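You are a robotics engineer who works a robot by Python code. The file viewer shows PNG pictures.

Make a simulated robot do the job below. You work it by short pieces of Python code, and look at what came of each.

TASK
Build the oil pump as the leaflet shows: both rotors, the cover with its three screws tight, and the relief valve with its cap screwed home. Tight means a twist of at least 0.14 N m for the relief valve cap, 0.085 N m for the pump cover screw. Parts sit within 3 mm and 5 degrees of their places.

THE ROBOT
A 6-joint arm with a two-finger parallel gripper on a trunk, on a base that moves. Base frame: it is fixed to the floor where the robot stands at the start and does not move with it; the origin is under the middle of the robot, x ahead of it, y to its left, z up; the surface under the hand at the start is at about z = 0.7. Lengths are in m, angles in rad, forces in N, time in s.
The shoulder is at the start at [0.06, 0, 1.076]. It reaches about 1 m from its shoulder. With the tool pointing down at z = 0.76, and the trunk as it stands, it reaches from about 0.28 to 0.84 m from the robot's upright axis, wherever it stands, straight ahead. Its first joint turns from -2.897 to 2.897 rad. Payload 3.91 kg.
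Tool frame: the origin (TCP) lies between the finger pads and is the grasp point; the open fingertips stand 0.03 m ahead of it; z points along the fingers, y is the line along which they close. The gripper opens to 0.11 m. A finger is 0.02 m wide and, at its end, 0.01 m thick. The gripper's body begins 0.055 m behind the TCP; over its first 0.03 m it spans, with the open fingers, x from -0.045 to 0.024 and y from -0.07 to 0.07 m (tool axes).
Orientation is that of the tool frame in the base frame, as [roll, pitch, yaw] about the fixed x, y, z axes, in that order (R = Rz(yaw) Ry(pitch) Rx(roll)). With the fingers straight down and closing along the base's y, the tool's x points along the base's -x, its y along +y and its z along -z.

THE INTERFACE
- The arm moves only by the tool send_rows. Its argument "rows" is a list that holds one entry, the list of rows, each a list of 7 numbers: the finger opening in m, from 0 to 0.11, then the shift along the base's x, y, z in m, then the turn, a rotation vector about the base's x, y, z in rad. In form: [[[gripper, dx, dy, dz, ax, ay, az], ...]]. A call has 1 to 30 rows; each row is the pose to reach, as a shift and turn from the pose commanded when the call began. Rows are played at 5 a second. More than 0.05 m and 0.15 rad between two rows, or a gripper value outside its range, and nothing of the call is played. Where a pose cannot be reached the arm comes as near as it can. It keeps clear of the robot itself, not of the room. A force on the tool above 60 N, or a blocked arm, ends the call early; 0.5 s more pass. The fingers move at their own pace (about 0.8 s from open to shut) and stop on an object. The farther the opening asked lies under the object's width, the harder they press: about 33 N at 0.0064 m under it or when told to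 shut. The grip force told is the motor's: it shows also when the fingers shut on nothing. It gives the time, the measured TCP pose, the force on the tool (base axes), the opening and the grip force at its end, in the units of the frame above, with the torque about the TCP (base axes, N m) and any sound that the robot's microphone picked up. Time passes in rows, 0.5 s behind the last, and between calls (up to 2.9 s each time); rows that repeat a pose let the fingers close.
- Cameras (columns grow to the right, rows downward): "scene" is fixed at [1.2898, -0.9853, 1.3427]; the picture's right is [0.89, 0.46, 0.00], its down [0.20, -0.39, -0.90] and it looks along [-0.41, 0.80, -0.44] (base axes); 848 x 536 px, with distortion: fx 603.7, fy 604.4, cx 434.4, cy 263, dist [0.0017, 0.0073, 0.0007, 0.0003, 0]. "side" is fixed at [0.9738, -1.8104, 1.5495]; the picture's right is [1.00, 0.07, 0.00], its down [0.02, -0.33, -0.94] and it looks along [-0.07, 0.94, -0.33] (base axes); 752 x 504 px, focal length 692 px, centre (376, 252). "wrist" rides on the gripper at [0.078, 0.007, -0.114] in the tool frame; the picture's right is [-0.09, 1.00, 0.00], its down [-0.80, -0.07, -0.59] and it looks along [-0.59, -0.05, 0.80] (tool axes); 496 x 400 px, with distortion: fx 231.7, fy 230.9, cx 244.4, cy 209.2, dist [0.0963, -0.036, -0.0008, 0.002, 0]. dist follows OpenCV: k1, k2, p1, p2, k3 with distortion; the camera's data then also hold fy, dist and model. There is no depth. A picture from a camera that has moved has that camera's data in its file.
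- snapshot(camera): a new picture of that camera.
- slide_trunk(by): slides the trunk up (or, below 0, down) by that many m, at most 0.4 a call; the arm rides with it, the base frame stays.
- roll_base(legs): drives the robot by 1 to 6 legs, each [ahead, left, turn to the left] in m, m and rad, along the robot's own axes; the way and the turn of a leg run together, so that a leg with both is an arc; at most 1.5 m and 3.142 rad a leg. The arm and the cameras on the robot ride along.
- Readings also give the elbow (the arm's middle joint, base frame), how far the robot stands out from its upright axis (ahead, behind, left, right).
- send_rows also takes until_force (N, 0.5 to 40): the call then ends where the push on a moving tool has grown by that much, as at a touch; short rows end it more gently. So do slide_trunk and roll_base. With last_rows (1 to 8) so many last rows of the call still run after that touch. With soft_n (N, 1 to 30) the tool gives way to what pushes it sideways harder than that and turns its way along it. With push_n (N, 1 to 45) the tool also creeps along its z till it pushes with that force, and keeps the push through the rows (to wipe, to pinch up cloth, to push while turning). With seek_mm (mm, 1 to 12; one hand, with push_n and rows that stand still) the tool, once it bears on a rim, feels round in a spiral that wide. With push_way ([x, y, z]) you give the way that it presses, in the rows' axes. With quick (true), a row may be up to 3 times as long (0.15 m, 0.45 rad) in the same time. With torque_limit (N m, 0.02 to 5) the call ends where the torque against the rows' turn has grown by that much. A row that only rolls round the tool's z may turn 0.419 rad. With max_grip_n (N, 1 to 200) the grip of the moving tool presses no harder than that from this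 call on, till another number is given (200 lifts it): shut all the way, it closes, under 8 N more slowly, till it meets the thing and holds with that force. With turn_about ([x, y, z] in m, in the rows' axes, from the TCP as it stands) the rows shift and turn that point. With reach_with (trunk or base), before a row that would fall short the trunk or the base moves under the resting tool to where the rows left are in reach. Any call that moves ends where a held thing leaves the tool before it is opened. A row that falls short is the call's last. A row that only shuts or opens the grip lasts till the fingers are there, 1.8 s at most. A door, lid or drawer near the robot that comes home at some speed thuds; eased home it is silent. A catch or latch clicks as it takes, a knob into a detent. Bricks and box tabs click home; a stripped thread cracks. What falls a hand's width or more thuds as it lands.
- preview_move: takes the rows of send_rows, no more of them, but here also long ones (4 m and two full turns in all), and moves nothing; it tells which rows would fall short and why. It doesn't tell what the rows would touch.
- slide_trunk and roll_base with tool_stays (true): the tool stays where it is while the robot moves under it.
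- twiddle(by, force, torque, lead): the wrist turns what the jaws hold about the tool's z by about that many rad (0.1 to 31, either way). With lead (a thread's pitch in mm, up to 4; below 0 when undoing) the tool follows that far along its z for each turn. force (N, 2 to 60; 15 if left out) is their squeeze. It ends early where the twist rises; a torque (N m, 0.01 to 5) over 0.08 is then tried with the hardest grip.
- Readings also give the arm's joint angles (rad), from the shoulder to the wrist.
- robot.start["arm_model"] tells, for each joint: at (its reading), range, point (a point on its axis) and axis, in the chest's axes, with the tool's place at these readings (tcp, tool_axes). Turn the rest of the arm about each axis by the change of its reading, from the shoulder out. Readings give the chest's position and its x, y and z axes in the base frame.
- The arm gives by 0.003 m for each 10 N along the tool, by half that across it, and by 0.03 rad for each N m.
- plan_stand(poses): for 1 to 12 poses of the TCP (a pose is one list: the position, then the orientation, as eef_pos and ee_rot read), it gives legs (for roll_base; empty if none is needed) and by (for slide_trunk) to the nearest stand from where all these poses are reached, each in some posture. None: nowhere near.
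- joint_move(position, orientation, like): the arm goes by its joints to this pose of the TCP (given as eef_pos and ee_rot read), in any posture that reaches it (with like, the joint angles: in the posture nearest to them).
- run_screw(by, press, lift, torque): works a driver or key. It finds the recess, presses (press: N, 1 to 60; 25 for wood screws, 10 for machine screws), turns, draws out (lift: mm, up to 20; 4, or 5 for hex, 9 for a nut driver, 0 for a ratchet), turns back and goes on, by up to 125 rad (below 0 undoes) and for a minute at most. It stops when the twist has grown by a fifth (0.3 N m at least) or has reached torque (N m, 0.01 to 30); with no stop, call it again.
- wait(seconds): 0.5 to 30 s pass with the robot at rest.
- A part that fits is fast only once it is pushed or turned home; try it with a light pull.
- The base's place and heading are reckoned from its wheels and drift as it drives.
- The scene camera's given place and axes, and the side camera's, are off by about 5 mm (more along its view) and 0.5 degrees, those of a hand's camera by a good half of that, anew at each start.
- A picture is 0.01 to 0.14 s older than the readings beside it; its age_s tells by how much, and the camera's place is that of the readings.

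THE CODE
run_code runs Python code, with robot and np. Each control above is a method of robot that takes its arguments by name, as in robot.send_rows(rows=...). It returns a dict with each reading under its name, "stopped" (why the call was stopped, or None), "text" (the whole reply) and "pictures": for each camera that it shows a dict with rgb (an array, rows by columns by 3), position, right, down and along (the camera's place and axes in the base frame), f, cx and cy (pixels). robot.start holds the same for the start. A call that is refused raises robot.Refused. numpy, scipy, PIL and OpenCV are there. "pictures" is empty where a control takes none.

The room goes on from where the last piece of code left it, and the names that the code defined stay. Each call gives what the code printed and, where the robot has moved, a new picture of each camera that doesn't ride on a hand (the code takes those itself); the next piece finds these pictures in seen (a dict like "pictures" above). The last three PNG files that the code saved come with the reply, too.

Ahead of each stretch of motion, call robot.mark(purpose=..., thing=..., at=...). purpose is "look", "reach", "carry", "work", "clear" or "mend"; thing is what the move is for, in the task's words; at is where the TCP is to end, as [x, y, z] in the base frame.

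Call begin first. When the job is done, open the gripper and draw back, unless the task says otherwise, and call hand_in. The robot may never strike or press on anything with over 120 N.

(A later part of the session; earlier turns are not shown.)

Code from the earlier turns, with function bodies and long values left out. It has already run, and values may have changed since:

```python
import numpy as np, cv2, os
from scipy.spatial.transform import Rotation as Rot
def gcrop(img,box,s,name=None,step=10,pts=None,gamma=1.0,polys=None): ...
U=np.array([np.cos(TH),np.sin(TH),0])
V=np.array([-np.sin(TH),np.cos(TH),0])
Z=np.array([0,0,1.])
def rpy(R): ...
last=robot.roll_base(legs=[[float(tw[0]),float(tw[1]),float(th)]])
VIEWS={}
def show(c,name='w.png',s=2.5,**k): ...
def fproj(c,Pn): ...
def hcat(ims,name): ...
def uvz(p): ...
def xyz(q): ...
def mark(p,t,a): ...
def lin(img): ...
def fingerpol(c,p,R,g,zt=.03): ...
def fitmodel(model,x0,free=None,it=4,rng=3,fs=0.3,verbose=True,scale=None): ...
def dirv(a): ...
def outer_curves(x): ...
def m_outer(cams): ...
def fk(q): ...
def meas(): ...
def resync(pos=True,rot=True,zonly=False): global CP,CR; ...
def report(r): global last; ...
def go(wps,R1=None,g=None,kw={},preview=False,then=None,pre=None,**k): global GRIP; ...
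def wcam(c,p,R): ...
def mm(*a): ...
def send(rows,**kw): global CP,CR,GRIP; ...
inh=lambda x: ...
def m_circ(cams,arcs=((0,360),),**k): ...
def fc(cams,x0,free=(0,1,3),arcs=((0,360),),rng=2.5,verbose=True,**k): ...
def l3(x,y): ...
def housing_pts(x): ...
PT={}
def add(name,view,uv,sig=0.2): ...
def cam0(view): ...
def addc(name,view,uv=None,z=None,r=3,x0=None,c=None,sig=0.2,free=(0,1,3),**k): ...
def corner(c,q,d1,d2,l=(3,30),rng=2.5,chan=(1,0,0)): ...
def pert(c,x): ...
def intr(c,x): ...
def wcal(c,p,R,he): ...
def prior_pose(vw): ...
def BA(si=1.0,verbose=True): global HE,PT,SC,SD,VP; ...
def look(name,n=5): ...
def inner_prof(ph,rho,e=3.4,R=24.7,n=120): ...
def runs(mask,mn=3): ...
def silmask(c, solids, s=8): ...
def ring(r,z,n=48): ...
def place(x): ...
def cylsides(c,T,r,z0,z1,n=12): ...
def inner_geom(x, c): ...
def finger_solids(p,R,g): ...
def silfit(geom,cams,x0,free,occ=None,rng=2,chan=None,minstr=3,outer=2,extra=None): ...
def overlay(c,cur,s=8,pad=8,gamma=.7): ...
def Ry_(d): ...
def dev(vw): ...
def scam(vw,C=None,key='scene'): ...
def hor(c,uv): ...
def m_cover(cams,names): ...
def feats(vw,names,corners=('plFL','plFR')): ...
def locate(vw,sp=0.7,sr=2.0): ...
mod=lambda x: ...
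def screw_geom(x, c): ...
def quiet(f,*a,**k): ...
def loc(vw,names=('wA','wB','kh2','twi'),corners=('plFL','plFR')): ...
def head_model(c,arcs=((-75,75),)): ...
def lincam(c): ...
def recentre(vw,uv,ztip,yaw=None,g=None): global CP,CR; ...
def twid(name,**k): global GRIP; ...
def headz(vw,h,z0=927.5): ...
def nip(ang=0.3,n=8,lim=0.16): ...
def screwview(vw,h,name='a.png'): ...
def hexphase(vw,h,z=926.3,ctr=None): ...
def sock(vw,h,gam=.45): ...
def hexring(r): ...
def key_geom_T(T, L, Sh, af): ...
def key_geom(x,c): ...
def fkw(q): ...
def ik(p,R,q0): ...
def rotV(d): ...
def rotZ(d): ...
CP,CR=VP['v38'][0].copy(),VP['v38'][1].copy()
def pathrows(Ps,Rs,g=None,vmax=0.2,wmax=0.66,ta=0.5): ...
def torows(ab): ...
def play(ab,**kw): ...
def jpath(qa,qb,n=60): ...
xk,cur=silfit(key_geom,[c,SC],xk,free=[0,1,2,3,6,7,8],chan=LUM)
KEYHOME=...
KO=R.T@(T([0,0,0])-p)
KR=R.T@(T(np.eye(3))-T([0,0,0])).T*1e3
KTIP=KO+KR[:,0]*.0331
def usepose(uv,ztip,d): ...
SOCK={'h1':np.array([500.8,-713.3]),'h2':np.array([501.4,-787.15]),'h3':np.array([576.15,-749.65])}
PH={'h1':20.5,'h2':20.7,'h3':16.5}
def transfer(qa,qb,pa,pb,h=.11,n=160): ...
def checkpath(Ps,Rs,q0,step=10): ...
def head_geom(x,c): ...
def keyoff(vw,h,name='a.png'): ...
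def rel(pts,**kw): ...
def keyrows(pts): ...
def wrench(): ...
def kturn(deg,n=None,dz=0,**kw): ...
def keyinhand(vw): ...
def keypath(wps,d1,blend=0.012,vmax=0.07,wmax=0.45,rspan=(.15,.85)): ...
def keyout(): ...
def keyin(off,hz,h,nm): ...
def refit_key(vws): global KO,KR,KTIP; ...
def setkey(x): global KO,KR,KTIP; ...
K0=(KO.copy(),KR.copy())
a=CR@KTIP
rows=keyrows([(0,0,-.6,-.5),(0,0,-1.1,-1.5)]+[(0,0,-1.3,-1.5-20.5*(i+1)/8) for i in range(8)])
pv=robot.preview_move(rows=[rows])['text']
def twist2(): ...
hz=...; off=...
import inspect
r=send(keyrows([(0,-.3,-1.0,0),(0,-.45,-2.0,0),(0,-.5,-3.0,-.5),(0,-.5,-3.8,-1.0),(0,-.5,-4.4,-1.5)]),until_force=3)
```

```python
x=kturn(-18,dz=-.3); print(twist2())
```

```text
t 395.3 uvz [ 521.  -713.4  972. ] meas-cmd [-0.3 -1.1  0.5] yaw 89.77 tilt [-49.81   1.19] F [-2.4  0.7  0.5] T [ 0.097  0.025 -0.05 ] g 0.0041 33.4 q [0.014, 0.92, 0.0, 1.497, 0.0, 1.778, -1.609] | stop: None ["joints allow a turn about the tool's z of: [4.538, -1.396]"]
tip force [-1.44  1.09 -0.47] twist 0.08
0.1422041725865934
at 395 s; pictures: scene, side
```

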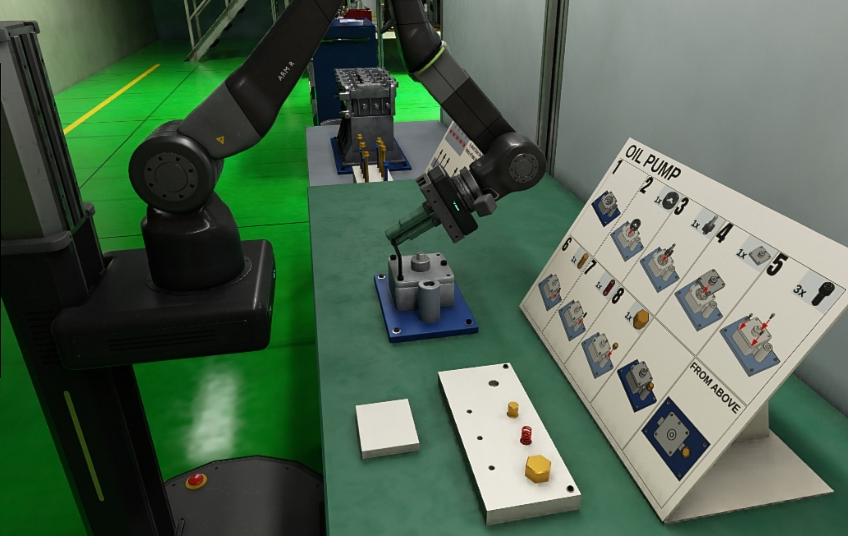

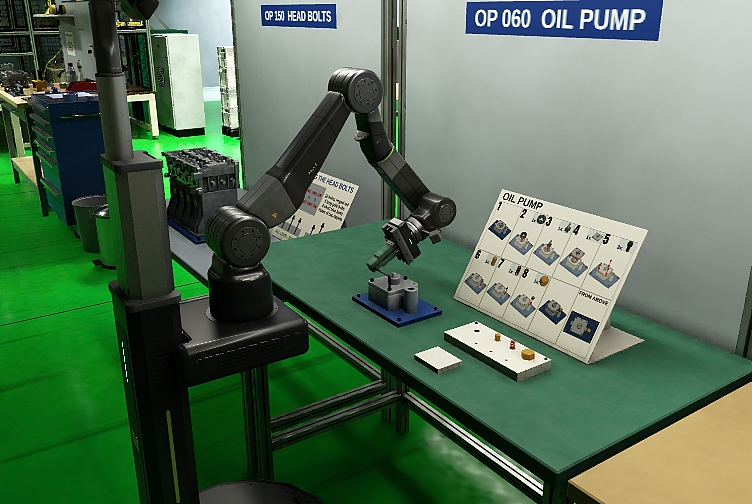

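```python
x=kturn(-6.5); print(twist2())
```

```text
t 396.4 uvz [ 528.7 -715.1  971.1] meas-cmd [-1.1 -0.  -0.4] yaw 83.19 tilt [-49.22   6.7 ] F [-3.8  1.6  1.9] T [-0.003  0.092 -0.06 ] g 0.0041 33.0 q [0.056, 0.932, 0.0, 1.454, 0.061, 1.805, -1.555] | stop: None ["joints allow a turn about the tool's z of: [4.538, -1.396]"]
tip force [-2.42  1.63  1.06] twist 0.162
0.26295663226718485
at 396 s; pictures: scene, side
```

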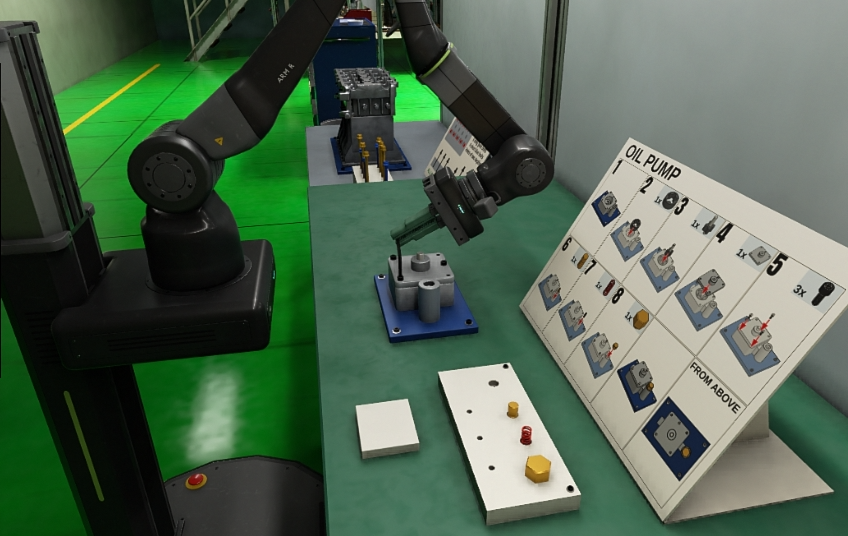

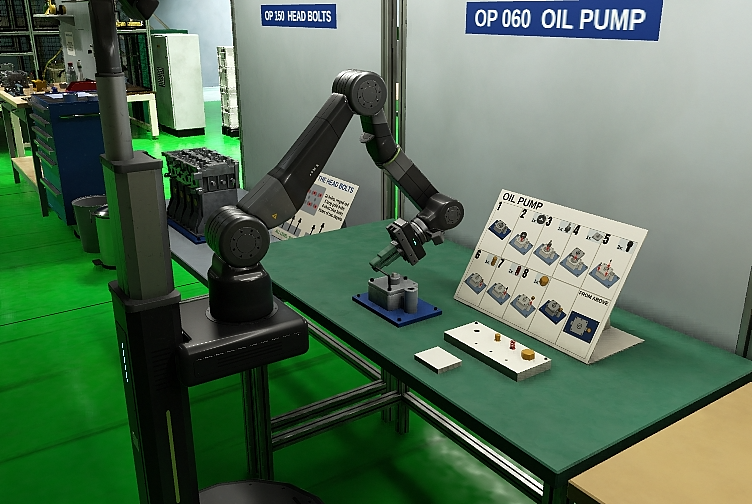

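```python
x=kturn(-2.0,n=2); t2=twist2(); print(t2)
if x[3]>0.15 and t2>0.15:
    mark('clear','pump cover screw',CP+mm(0,0,6))
    r=send(keyrows([(-.4,.2,.4,3),(-.6,.3,.8,6),(-.6,.3,1.8,7),(-.6,.3,3.5,7),(-.6,.3,6,7),(-.6,.3,9,7)]),until_force=8)
    wrench(); look('v71'); keyoff('v71','h2')
```

```text
t 397.0 uvz [ 531.2 -716.5  971.2] meas-cmd [-1.1 -0.4 -0.4] yaw 81.24 tilt [-49.08   8.36] F [-3.2  2.9  2.6] T [ 0.027  0.145 -0.06 ] g 0.0041 33.4 q [0.07, 0.937, 0.0, 1.44, 0.079, 1.815, -1.539] | stop: None ["joints allow a turn about the tool's z of: [4.538, -1.396]"]
tip force [-2.49  3.17  1.77] twist 0.216
0.2566358948406182
t 398.8 uvz [ 523.3 -714.3  980.3] meas-cmd [ 0.6 -1.7 -0.3] yaw 88.3 tilt [-49.58   2.48] F [-0.5 -0.2  0. ] T [ 0.03  -0.011 -0.02 ] g 0.0041 32.4 q [0.024, 0.904, 0.0, 1.487, 0.014, 1.798, -1.6] | stop: None ["joints allow a turn about the tool's z of: [4.538, -1.396]"]
tip force [-0.2  -0.07 -0.38] twist -0.006
fit [-1.01  2.89  4.69] n 68 med 0.077 sd [0.02 0.06 0.02]
fit [-0.04  4.83] n 40 med 0.119 sd [0.03 0.04]
fit [-0.16  0.75  4.6 ] n 85 med 0.103 sd [0.09 0.1  0.08]
fit [ 0.5  -0.38  4.96] n 109 med 0.159 sd [0.07 0.26 0.12]
key minus socket [ 0.59 -0.03] tip above head 6.86 by wrist 5.11 d -0.3
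at 399 s; pictures: scene, side, a.png
```

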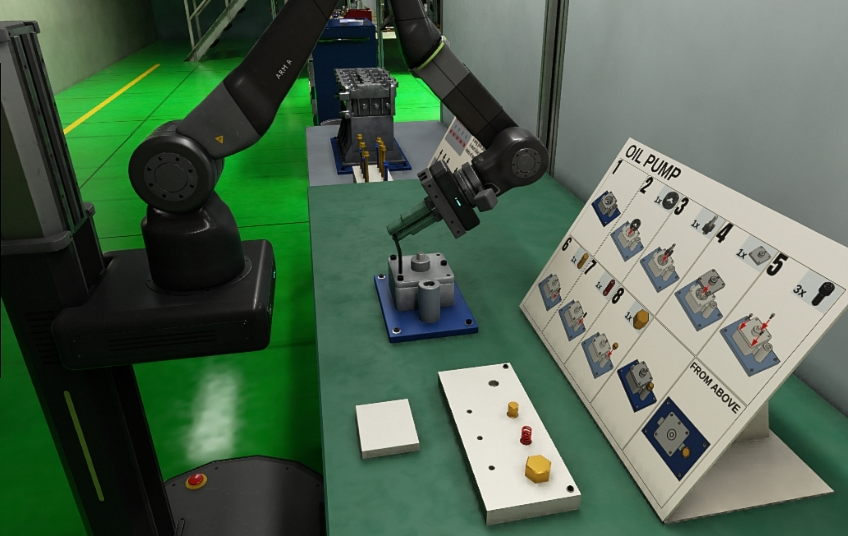

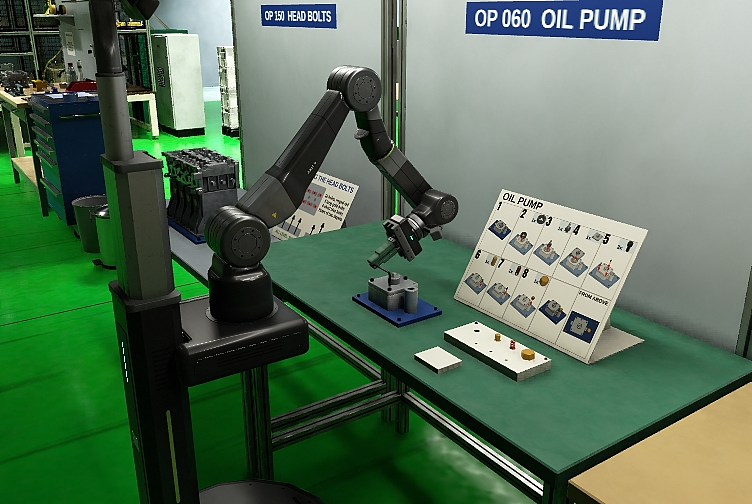

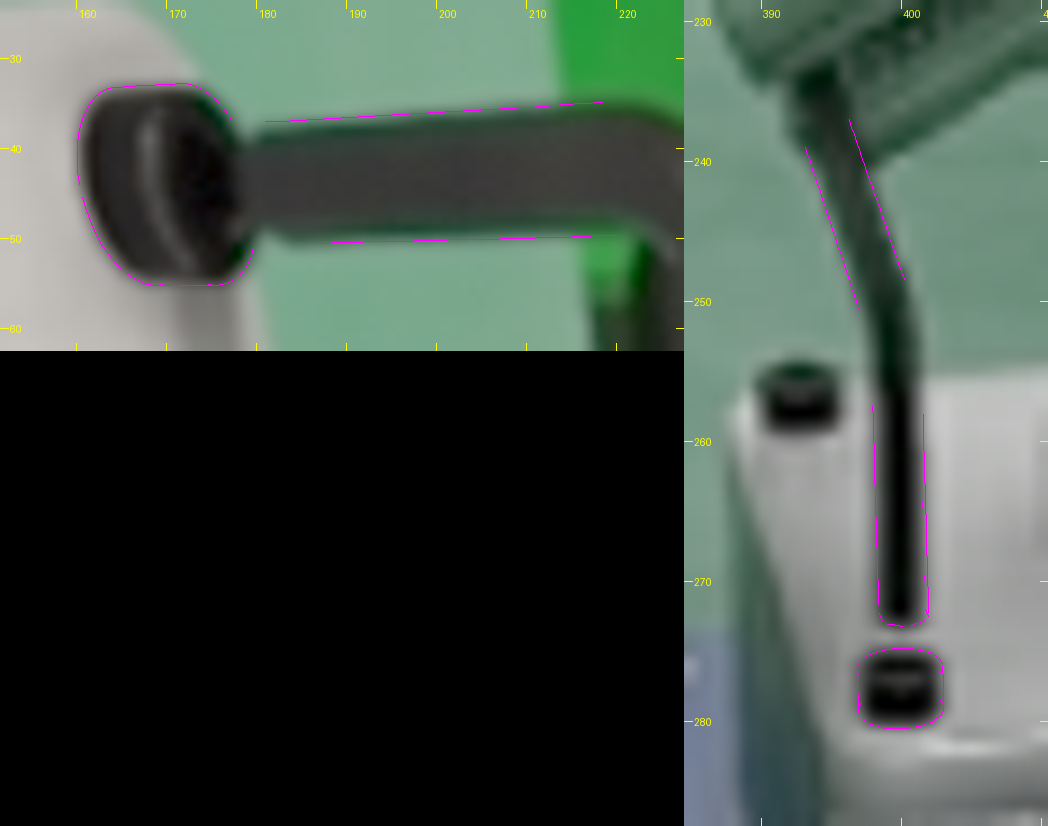

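```python
Ph,Rh0=KEYHOME
print('home',uvz(Ph)*1e3, 'xk',xk)
print('K0',K0[0]*1e3,'\nKO',KO*1e3,'KTIP',KTIP*1e3)
print('slip',np.degrees(Rot.from_matrix(KR@K0[1].T).as_rotvec()))
Kw0=Rh0@K0[1]; print('Kw0',np.array([uvz(Kw0[:,i]) for i in range(3)]).round(3)); c0=Ph+Rh0@K0[0]; print('corner',uvz(c0)*1e3)
Rh=Kw0@KR.T; Ph2=c0-Rh@KO; print('new home',uvz(Ph2)*1e3)
for nm,(p,R) in (('old',(Ph,Rh0)),('new',(Ph2,Rh))):
    print(nm,'axes',np.array([uvz(R[:,i]) for i in range(3)]).round(3))
    for x in(-.01,.01):
        for y in(-.0125,-.0025,.0025,.0125):
            print('  ',x,y,(uvz(p+R@[x,y,.03])*1e3).round(1))
qa=np.array(last['joints']) if 'joints' in last else None
print(last.keys())
```

```text
home [ 417.6157 -990.5936  894.5582] xk [  429.7763 -1064.9185   873.7942    -0.0009     0.         0.        91.9312    33.1057     4.7915]
K0 [75.9742  0.3479 24.6864] 
KO [75.7119  0.6396 22.265 ] KTIP [ 76.6182 -28.0145  38.8099]
slip [0.   2.43 0.22]
Kw0 [[ 1.    -0.003 -0.001]
 [ 0.003  1.     0.009]
 [ 0.001 -0.009  1.   ]]
corner [  429.6575 -1066.5679   873.0052]
new home [ 417.2337 -991.8662  895.2254]
old axes [[-0.    -1.     0.   ]
 [-0.866  0.    -0.5  ]
 [ 0.5   -0.    -0.866]]
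   -0.01 -0.0125 [ 443.4 -980.6  874.8]
   -0.01 -0.0025 [ 434.8 -980.6  869.8]
   -0.01 0.0025 [ 430.5 -980.6  867.3]
   -0.01 0.0125 [ 421.8 -980.6  862.3]
   0.01 -0.0125 [  443.4 -1000.6   874.8]
   0.01 -0.0025 [  434.8 -1000.6   869.8]
   0.01 0.0025 [  430.5 -1000.6   867.3]
   0.01 0.0125 [  421.8 -1000.6   862.3]
new axes [[ 0.025 -0.999 -0.035]
 [-0.866 -0.004 -0.5  ]
 [ 0.499  0.042 -0.865]]
   -0.01 -0.0125 [ 442.8 -980.6  875.9]
   -0.01 -0.0025 [ 434.1 -980.6  870.9]
   -0.01 0.0025 [ 429.8 -980.6  868.4]
   -0.01 0.0125 [ 421.1 -980.7  863.4]
   0.01 -0.0125 [  443.3 -1000.5   875.2]
   0.01 -0.0025 [  434.6 -1000.6   870.2]
   0.01 0.0025 [  430.3 -1000.6   867.7]
   0.01 0.0125 [  421.6 -1000.6   862.7]
dict_keys(['stopped', 'text', 'time', 'eef_pos', 'ee_rot', 'ft_force', 'torque', 'grip_width', 'grip_force', 'joint angles', 'elbow', "joints allow a turn about the tool's z of", 'trunk travel left (down, up)', 'robot x, y, heading', 'stands out', 'chest position', 'chest axes', 'pictures'])
at 399 s; pictures: none, as the robot has not moved
```

```python
qa=np.array(last['joint angles']); 
if len(qa)==6: qa=np.r_[qa[:2],0,qa[2:]]
Rh=np.array([U,V,Z]).T@KR.T
Ph2=c0-Rh@KO
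pb=Ph2+mm(0,0,12)
qb,e=ik(pb,Rh,[1.1,0.7,0,1.81,0.93,0.6,2.8]); print(qb,e)
qb2,e=ik(pb+mm(0,0,20),Rh,qb); print(qb2,e)
Ps,Rs=transfer(qa,qb,CP,pb,h=.06)
print(np.degrees(Rot.from_matrix(Rs[0]@CR.T).magnitude()),np.degrees(Rot.from_matrix(Rs[-1]@Rh.T).magnitude()))
checkpath(Ps,Rs,qa,step=8)
```

```text
[1.115  0.7141 0.     1.7854 0.8979 0.638  2.83  ] 5.797948058553764e-14
[1.1088 0.6635 0.     1.7879 0.8511 0.6659 2.8949] 5.072357824988525e-13
0.5015322035138494 4.43279158649479e-12
[ 0.02  0.9   0.    1.49  0.02  1.8  -1.6 ] tip [ 501. -787.  934.] fing [ 497. -711.  966.] body [ 605. -738.  947.] cam [ 617. -795. 1041.] wr [ 700. -721. 1083.]
[ 0.05  0.87  0.    1.49  0.05  1.8  -1.45] tip [ 491. -790.  952.] fing [ 497. -712.  975.] body [ 611. -686.  958.] cam [ 603. -802. 1063.] wr [ 695. -735. 1100.]
[ 0.09  0.83  0.    1.5   0.08  1.79 -1.29] tip [ 479. -795.  968.] fing [ 495. -716.  983.] body [ 613. -709.  966.] cam [ 586. -810. 1082.] wr [ 687. -753. 1114.]
[ 0.13  0.8   0.    1.51  0.11  1.77 -1.12] tip [ 463. -799.  983.] fing [ 493. -723.  988.] body [ 610. -738.  972.] cam [ 567. -818. 1099.] wr [ 675. -776. 1126.]
[ 0.19  0.77  0.    1.52  0.14  1.74 -0.92] tip [ 446. -802.  996.] fing [ 490. -733.  991.] body [ 601. -773.  979.] cam [ 546. -826. 1115.] wr [ 660. -802. 1138.]
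[ 0.26  0.74  0.    1.53  0.18  1.71 -0.7 ] tip [ 428. -801. 1008.] fing [ 486. -746.  993.] body [ 585. -811.  987.] cam [ 523. -831. 1129.] wr [ 641. -832. 1148.]
[ 0.34  0.71  0.    1.55  0.22  1.66 -0.46] tip [ 412. -795. 1017.] fing [ 482. -760.  993.] body [ 560. -851.  995.] cam [ 503. -832. 1140.] wr [ 617. -863. 1156.]
[ 0.42  0.68  0.    1.57  0.26  1.61 -0.18] tip [ 403. -785. 1023.] fing [ 478. -777.  992.] body [ 524. -886. 1004.] cam [ 489. -832. 1147.] wr [ 589. -894. 1163.]
[0.51 0.66 0.   1.59 0.3  1.55 0.12] tip [ 405. -773. 1026.] fing [ 475. -795.  989.] body [ 482. -912. 1014.] cam [ 483. -833. 1149.] wr [ 557. -924. 1168.]
[0.6  0.64 0.   1.61 0.35 1.48 0.43] tip [ 420. -765. 1024.] fing [ 471. -815.  984.] body [ 438. -923. 1023.] cam [ 484. -839. 1146.] wr [ 522. -950. 1170.]
[0.69 0.62 0.   1.63 0.4  1.4  0.75] tip [ 445. -768. 1019.] fing [ 467. -836.  979.] body [ 539. -924. 1014.] cam [ 491. -856. 1140.] wr [ 486. -972. 1170.]
[0.78 0.61 0.   1.65 0.46 1.31 1.07] tip [ 475. -786. 1010.] fing [ 463. -858.  972.] body [ 499. -967. 1004.] cam [ 498. -884. 1130.] wr [ 451. -988. 1167.]
[0.86 0.6  0.   1.68 0.51 1.23 1.38] tip [ 502. -819.  999.] fing [ 459. -880.  964.] body [ 453. -995.  995.] cam [ 498. -921. 1118.] wr [ 419. -999. 1163.]
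[0.92 0.6  0.   1.7  0.56 1.14 1.67] tip [ 519. -862.  986.] fing [ 454. -901.  955.] body [  409. -1007.   985.] cam [ 489. -961. 1104.] wr [  391. -1006.  1156.]
[0.98 0.61 0.   1.71 0.61 1.05 1.93] tip [ 526. -909.  972.] fing [ 450. -922.  945.] body [  373. -1008.   976.] cam [ 472. -998. 1090.] wr [  368. -1010.  1148.]
[1.02 0.62 0.   1.73 0.66 0.96 2.16] tip [ 523. -953.  957.] fing [ 445. -940.  935.] body [  347. -1001.   967.] cam [  449. -1028.  1074.] wr [  350. -1012.  1138.]
[1.06 0.63 0.   1.74 0.7  0.89 2.37] tip [ 513. -992.  942.] fing [ 441. -957.  924.] body [ 331. -990.  958.] cam [  425. -1051.  1058.] wr [  336. -1012.  1128.]
[1.08 0.65 0.   1.75 0.75 0.81 2.54] tip [  499. -1023.   927.] fing [ 437. -971.  913.] body [ 324. -978.  948.] cam [  402. -1066.  1043.] wr [  326. -1010.  1117.]
[1.1  0.67 0.   1.77 0.8  0.74 2.69] tip [  483. -1047.   912.] fing [ 434. -981.  902.] body [ 322. -966.  939.] cam [  380. -1073.  1027.] wr [  320. -1007.  1106.]
[1.11 0.69 0.   1.78 0.86 0.67 2.82] tip [  467. -1063.   897.] fing [ 433. -989.  891.] body [  332. -1022.   929.] cam [  361. -1074.  1012.] wr [  315. -1001.  1094.]
[1.12 0.71 0.   1.79 0.9  0.64 2.83] tip [  463. -1067.   885.] fing [ 432. -991.  881.] body [  330. -1018.   918.] cam [  356. -1074.  1001.] wr [ 315. -999. 1084.]
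at 399 s; pictures: none, as the robot has not moved
```

```python
mark('carry','hex key',Ph2)
ab=pathrows(Ps,Rs,wmax=1.22,ta=.7); print(len(ab))
rows=torows(ab[:30]); print(robot.preview_move(rows=[rows])['text'][:400])
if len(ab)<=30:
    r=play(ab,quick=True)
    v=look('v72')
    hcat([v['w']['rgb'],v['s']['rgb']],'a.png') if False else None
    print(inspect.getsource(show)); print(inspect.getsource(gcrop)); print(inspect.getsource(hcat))
```

```text
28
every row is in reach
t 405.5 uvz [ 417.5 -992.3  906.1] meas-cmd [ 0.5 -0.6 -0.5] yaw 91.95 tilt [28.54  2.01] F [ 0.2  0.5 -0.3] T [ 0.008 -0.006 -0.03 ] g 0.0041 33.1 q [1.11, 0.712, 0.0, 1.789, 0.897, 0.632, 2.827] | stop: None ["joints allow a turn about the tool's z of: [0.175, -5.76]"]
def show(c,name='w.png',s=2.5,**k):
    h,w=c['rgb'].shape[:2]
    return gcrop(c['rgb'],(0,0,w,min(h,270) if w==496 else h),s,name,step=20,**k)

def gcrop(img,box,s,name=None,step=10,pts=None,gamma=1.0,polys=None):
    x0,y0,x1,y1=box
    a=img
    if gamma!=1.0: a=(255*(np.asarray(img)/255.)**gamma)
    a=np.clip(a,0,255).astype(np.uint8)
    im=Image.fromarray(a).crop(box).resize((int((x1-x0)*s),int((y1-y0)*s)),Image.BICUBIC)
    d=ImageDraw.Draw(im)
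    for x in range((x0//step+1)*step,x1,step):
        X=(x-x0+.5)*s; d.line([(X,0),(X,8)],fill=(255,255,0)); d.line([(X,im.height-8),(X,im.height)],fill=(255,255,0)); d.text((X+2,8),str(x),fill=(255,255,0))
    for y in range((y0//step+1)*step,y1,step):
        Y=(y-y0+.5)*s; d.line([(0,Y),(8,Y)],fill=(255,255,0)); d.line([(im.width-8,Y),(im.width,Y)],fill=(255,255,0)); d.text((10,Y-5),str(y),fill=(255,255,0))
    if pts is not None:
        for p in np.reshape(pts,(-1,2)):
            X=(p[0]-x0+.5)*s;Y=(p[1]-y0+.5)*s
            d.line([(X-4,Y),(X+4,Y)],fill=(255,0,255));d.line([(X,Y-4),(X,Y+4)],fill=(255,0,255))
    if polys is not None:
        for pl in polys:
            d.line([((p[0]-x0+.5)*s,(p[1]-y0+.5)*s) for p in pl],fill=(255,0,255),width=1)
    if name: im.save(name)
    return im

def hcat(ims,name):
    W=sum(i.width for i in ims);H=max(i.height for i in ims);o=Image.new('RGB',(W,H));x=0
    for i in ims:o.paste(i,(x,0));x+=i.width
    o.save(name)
at 405 s; pictures: scene, side
```

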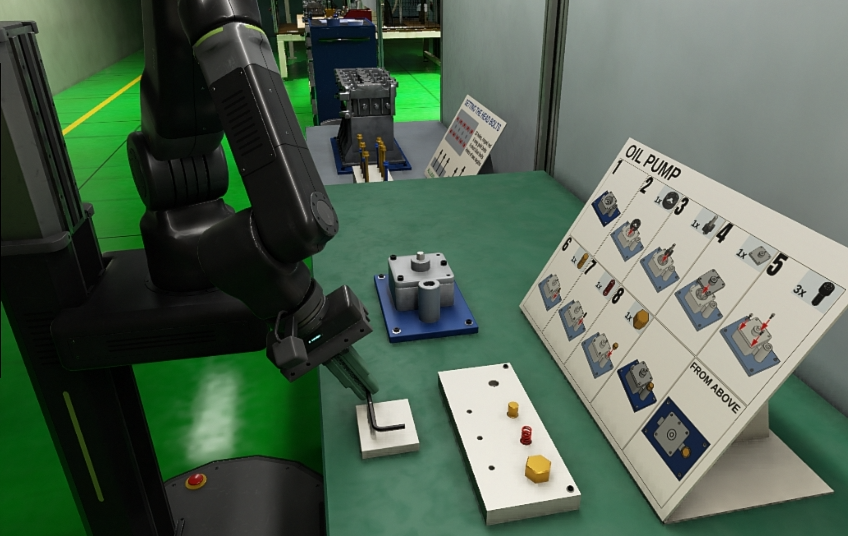

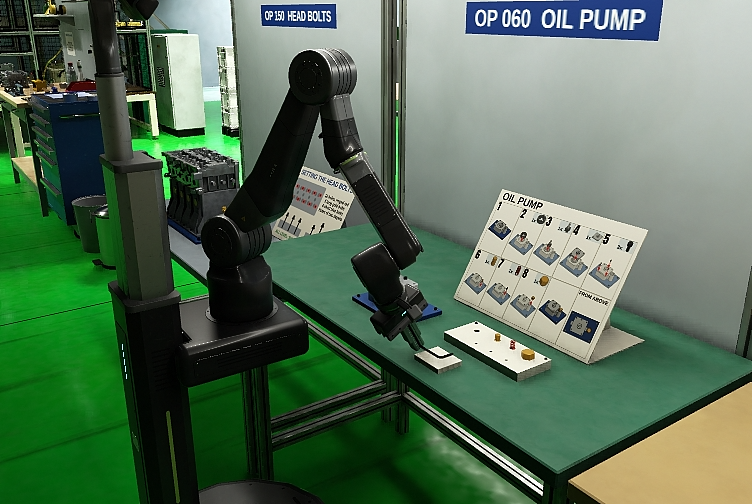

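```python
cand=[(np.linalg.norm(x['CP']-Ph),k) for k,x in VIEWS.items() if 'CP' in x]; cand.sort(); print(cand[:4])
k0=cand[0][1]
hcat([gcrop(VIEWS[k0]['w']['rgb'],(120,40,380,270),2.6,gamma=.7,step=20),gcrop(v['w']['rgb'],(120,40,380,270),2.6,gamma=.7,step=20)],'a.png')
hcat([gcrop(VIEWS[k0]['d']['rgb'],(390,315,470,380),8,gamma=.7),gcrop(v['d']['rgb'],(390,315,470,380),8,gamma=.7)],'b.png')
print({k:np.round(x,1) for k,x in PT.items()})
```

```text
[(np.float64(0.0), 'v41'), (np.float64(0.012047917978906059), 'v72'), (np.float64(0.02114173360914375), 'v40'), (np.float64(0.030000000000000027), 'v42')]
{'bore': array([ 538. , -749.9,  911.5]), 'c_b': array([ 884.2, -350.3,  885.1]), 'c_d2': array([ 836.4, -365.7,  868.6]), 'c_h1': array([ 937.8, -338.5,  868.6]), 'c_h2': array([ 873.4, -301.4,  868.6]), 'c_h3': array([ 868.2, -385.1,  868.6]), 'h1': array([ 500.9, -713.1,  911.5]), 'h2': array([ 501.3, -787.1,  911.5]), 'h3': array([ 576.2, -749.7,  911.4]), 'oA': array([ 478.2, -254.5,  880. ]), 'pl': array([  590.4, -1064.7,   893. ]), 'plBR': array([ 604.1, -860.9,  870.3]), 'plFL': array([ 472.5, -666. ,  870.2]), 'plFR': array([ 473.8, -861.4,  870.3]), 'sh': array([ 538.1, -753.3,  889.8]), 'shaft': array([  585.1, -1004.3,   943.3]), 'tb': array([ 609.5, -975.4,  880.3]), 'trBL': array([ 618.1, -967.2,  879.6]), 'trBR': array([  619.4, -1191.8,   879.6]), 'trFL': array([ 521.3, -967.7,  879.6]), 'trFR': array([  522.9, -1192.4,   879.6]), 'twi': array([ 538.4, -821.9,  929.5]), 'wA': array([ 483.8, -677.1,  871.9]), 'wB': array([ 484.8, -850.3,  871.8]), 'kh1': array([ 500.6, -713.4,  921.2]), 'kh2': array([ 501.2, -787.7,  921.4]), 'kh3': array([ 576.1, -749.7,  921.2]), 'kd1': array([ 574.9, -712.5,  921.1]), 'kd2': array([ 575.5, -787. ,  921.3]), 'kbBR': array([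  477.4, -1080.1,   870.5]), 'kbBL': array([  477.1, -1001.4,   870.2])}
at 405 s; pictures: a.png, b.png
```

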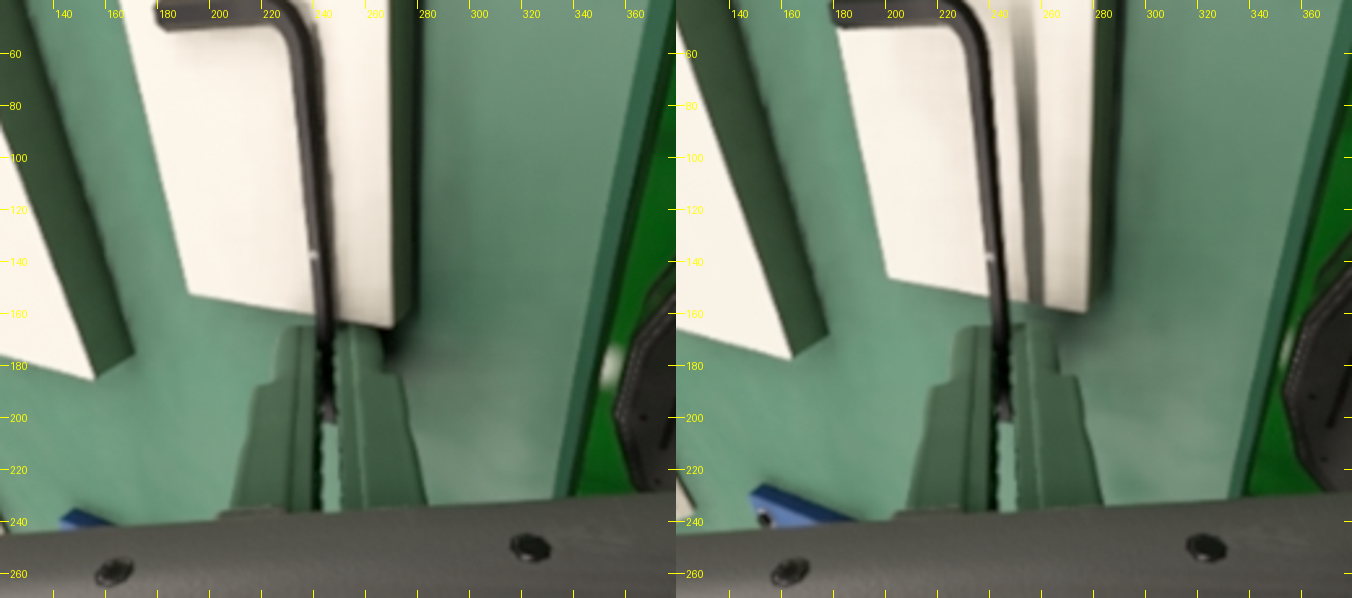

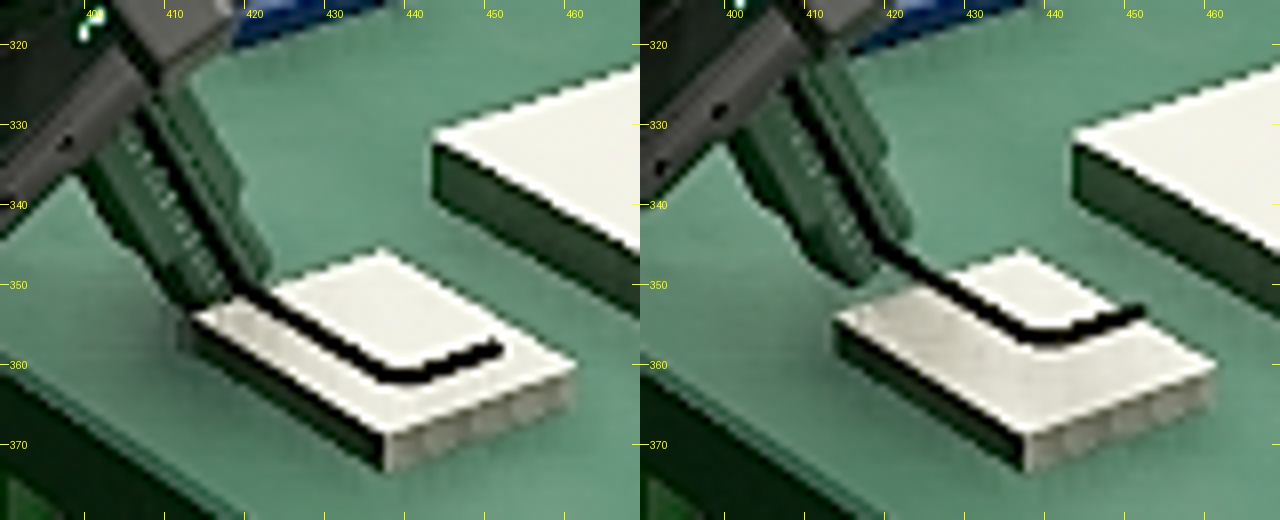

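```python
rows=[[0.0,*map(float,mm(0,dv,dz)),0,0,0] for dv,dz in ((.8,-2.5),(1.8,-5.5),(2,-8),(2,-10),(2,-11),(2,-11.5))]
r=send(rows,until_force=3); v=look('v73')
hcat([gcrop(VIEWS[k0]['w']['rgb'],(120,0,380,230),2.6,gamma=.7,step=20),gcrop(v['w']['rgb'],(120,0,380,230),2.6,gamma=.7,step=20)],'a.png')
hcat([gcrop(VIEWS[k0]['s']['rgb'],(340,380,430,465),7,gamma=.7),gcrop(v['s']['rgb'],(340,380,430,465),7,gamma=.7)],'b.png')
```

```text
t 406.9 uvz [ 417.4 -990.7  895.7] meas-cmd [ 0.4 -1.   0.6] yaw 92.01 tilt [28.56  1.98] F [ 0.1 -0.5  1.4] T [-0.034 -0.011  0.02 ] g 0.0041 32.9 q [1.114, 0.74, 0.0, 1.791, 0.932, 0.616, 2.784] | stop: None ["joints allow a turn about the tool's z of: [0.175, -5.76]"]
at 407 s; pictures: scene, side, a.png, b.png
```

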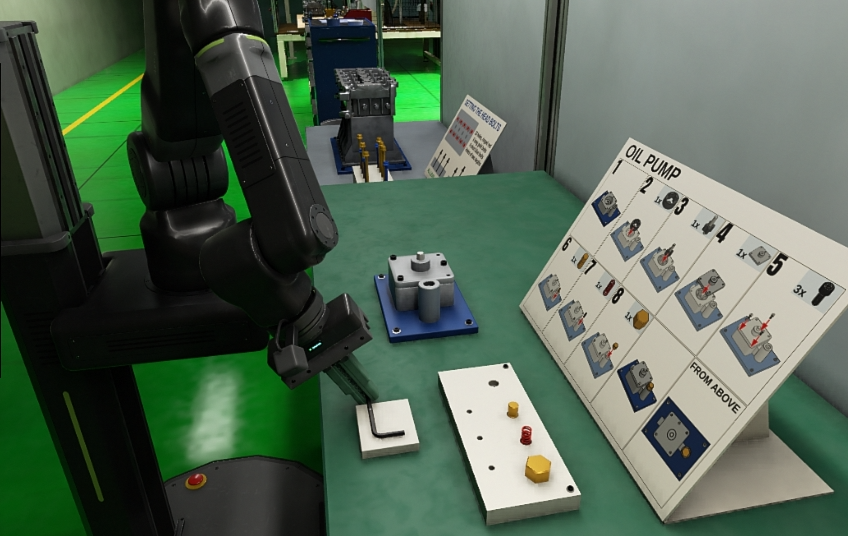

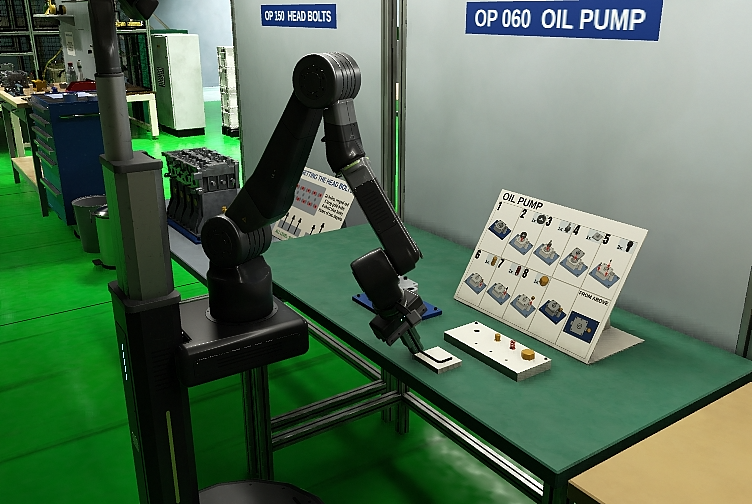

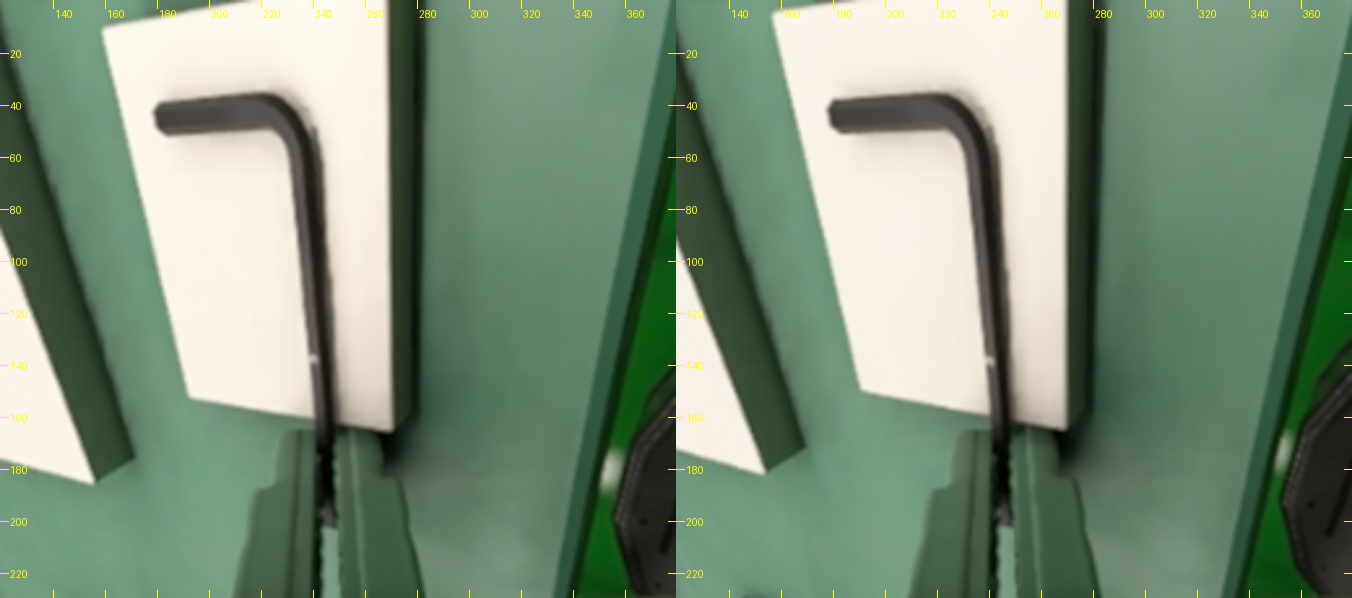

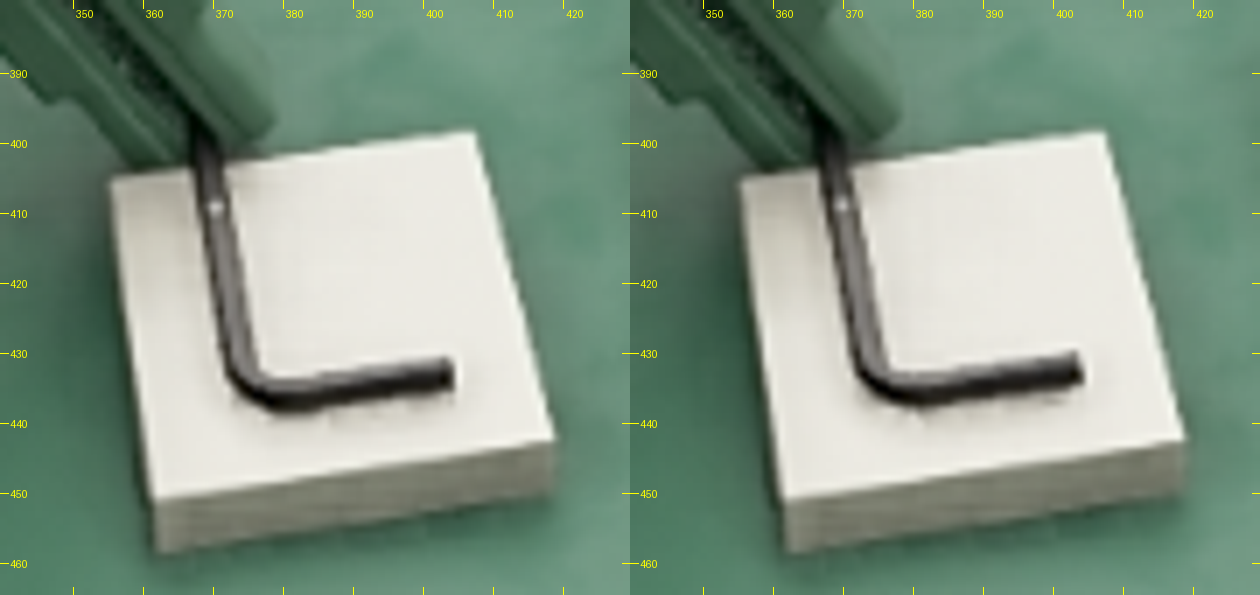

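```python
print(list(VIEWS.keys())); print(list(VP.keys()))
for k,x in VIEWS.items():
    c=x.get('c',x.get('w'))
    if c is None: continue
    q=[fproj(c,mm(*p)) for p in ((590,-1064.7,893),(590,-1110,897),(585,-1155,895))]
    q=np.reshape(q,(3,2))
    ok=[(0<a[0]<496 and 0<a[1]<240) for a in q]
    if any(ok): print(k,'c' in x,q.round(0).tolist(),(uvz(c['position'])*1e3).round(0))
```

```text
['v1', 'v2', 'v3', 'v4', 'v5', 'v6', 'v7', 'v8', 'v9', 'v10', 'v11', 'v12', 'v13', 'v14', 'v15', 'v16', 'v17', 'v18', 'v19', 'v20', 'v21', 'v22', 'v23', 'v24', 'v25', 'v26', 'v27', 'v28', 'v29', 'v30', 'v31', 'v32', 'v33', 'v34', 'v35', 'v36', 'v36b', 'v37', 'v38', 'v39', 'v40', 'v41', 'v42', 'v43', 'v44', 'v45', 'v46', 'v47', 'v48', 'v49', 'v50', 'v51', 'v52', 'v53', 'v54', 'v55', 'v56', 'v57', 'v58', 'v59', 'v60', 'v61', 'v70', 'v71', 'v72', 'v73']
['v1', 'v10', 'v11', 'v12', 'v13', 'v14', 'v15', 'v16', 'v19', 'v2', 'v4', 'v7', 'v8', 'v9', 'v20', 'v21', 'v22', 'v24', 'v25', 'v26', 'v27', 'v28', 'v29', 'v30', 'v31', 'v33', 'v34', 'v35', 'v36', 'v36b', 'v37', 'v38', 'v39', 'v40', 'v42']
v2 True [[177.0, 217.0], [370.0, 192.0], [595.0, 166.0]] [ 396. -254. 1090.]
v4 True [[-81.0, 234.0], [-13.0, 230.0], [76.0, 221.0]] [ 408. -313. 1129.]
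v11 True [[186.0, 148.0], [141.0, 153.0], [96.0, 150.0]] [ 503. -997. 1127.]
v12 True [[179.0, 190.0], [130.0, 207.0], [81.0, 215.0]] [ 512. -980. 1059.]
v28 True [[289.0, 236.0], [231.0, 243.0], [172.0, 241.0]] [  463. -1089.  1026.]
v34 True [[353.0, 230.0], [292.0, 237.0], [233.0, 234.0]] [  465. -1136.  1026.]
v40 True [[45.0, 54.0], [2.0, -25.0], [-3.0, -90.0]] [  345. -1068.  1010.]
v41 False [[28.0, 60.0], [-20.0, -23.0], [-3.0, -68.0]] [  355. -1070.   991.]
v42 True [[70.0, 53.0], [29.0, -26.0], [15.0, -104.0]] [  355. -1068.  1021.]
v50 False [[16.0, -387.0], [236.0, 174.0], [276.0, 295.0]] [ 618. -715. 1032.]
v60 False [[-1376.0, -3759.0], [13.0, -400.0], [227.0, 151.0]] [ 690. -772. 1031.]
v71 False [[-760.0, -1737.0], [126.0, -59.0], [259.0, 235.0]] [ 617. -796. 1040.]
v72 False [[41.0, 52.0], [-6.0, -32.0], [6.0, -80.0]] [  357. -1075.  1001.]
v73 False [[22.0, 51.0], [-27.0, -35.0], [24.0, -42.0]] [  357. -1073.   990.]
at 407 s; pictures: none, as the robot has not moved
```

```python
def patch(c,p,h=28,s=7,gamma=.8):
    q=fproj(c,mm(*p)).ravel(); return gcrop(c['rgb'],(int(q[0]-h),int(q[1]-h),int(q[0]+h),int(q[1]+h)),s,gamma=gamma)
hcat([gcrop(VIEWS['v11']['c']['rgb'],(60,120,210,185),7,gamma=.8),gcrop(v['s']['rgb'],(495,390,565,495),6,gamma=.8)],'a.png')
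hcat([gcrop(VIEWS['v12']['c']['rgb'],(45,160,205,250),7,gamma=.8),patch(VIEWS['v42']['c'],(590,-1064.7,888))],'b.png')
gcrop(v['s']['rgb'],(525,240,675,420),6,'c.png',gamma=.9)
```

```text
at 407 s; pictures: a.png, b.png, c.png
```

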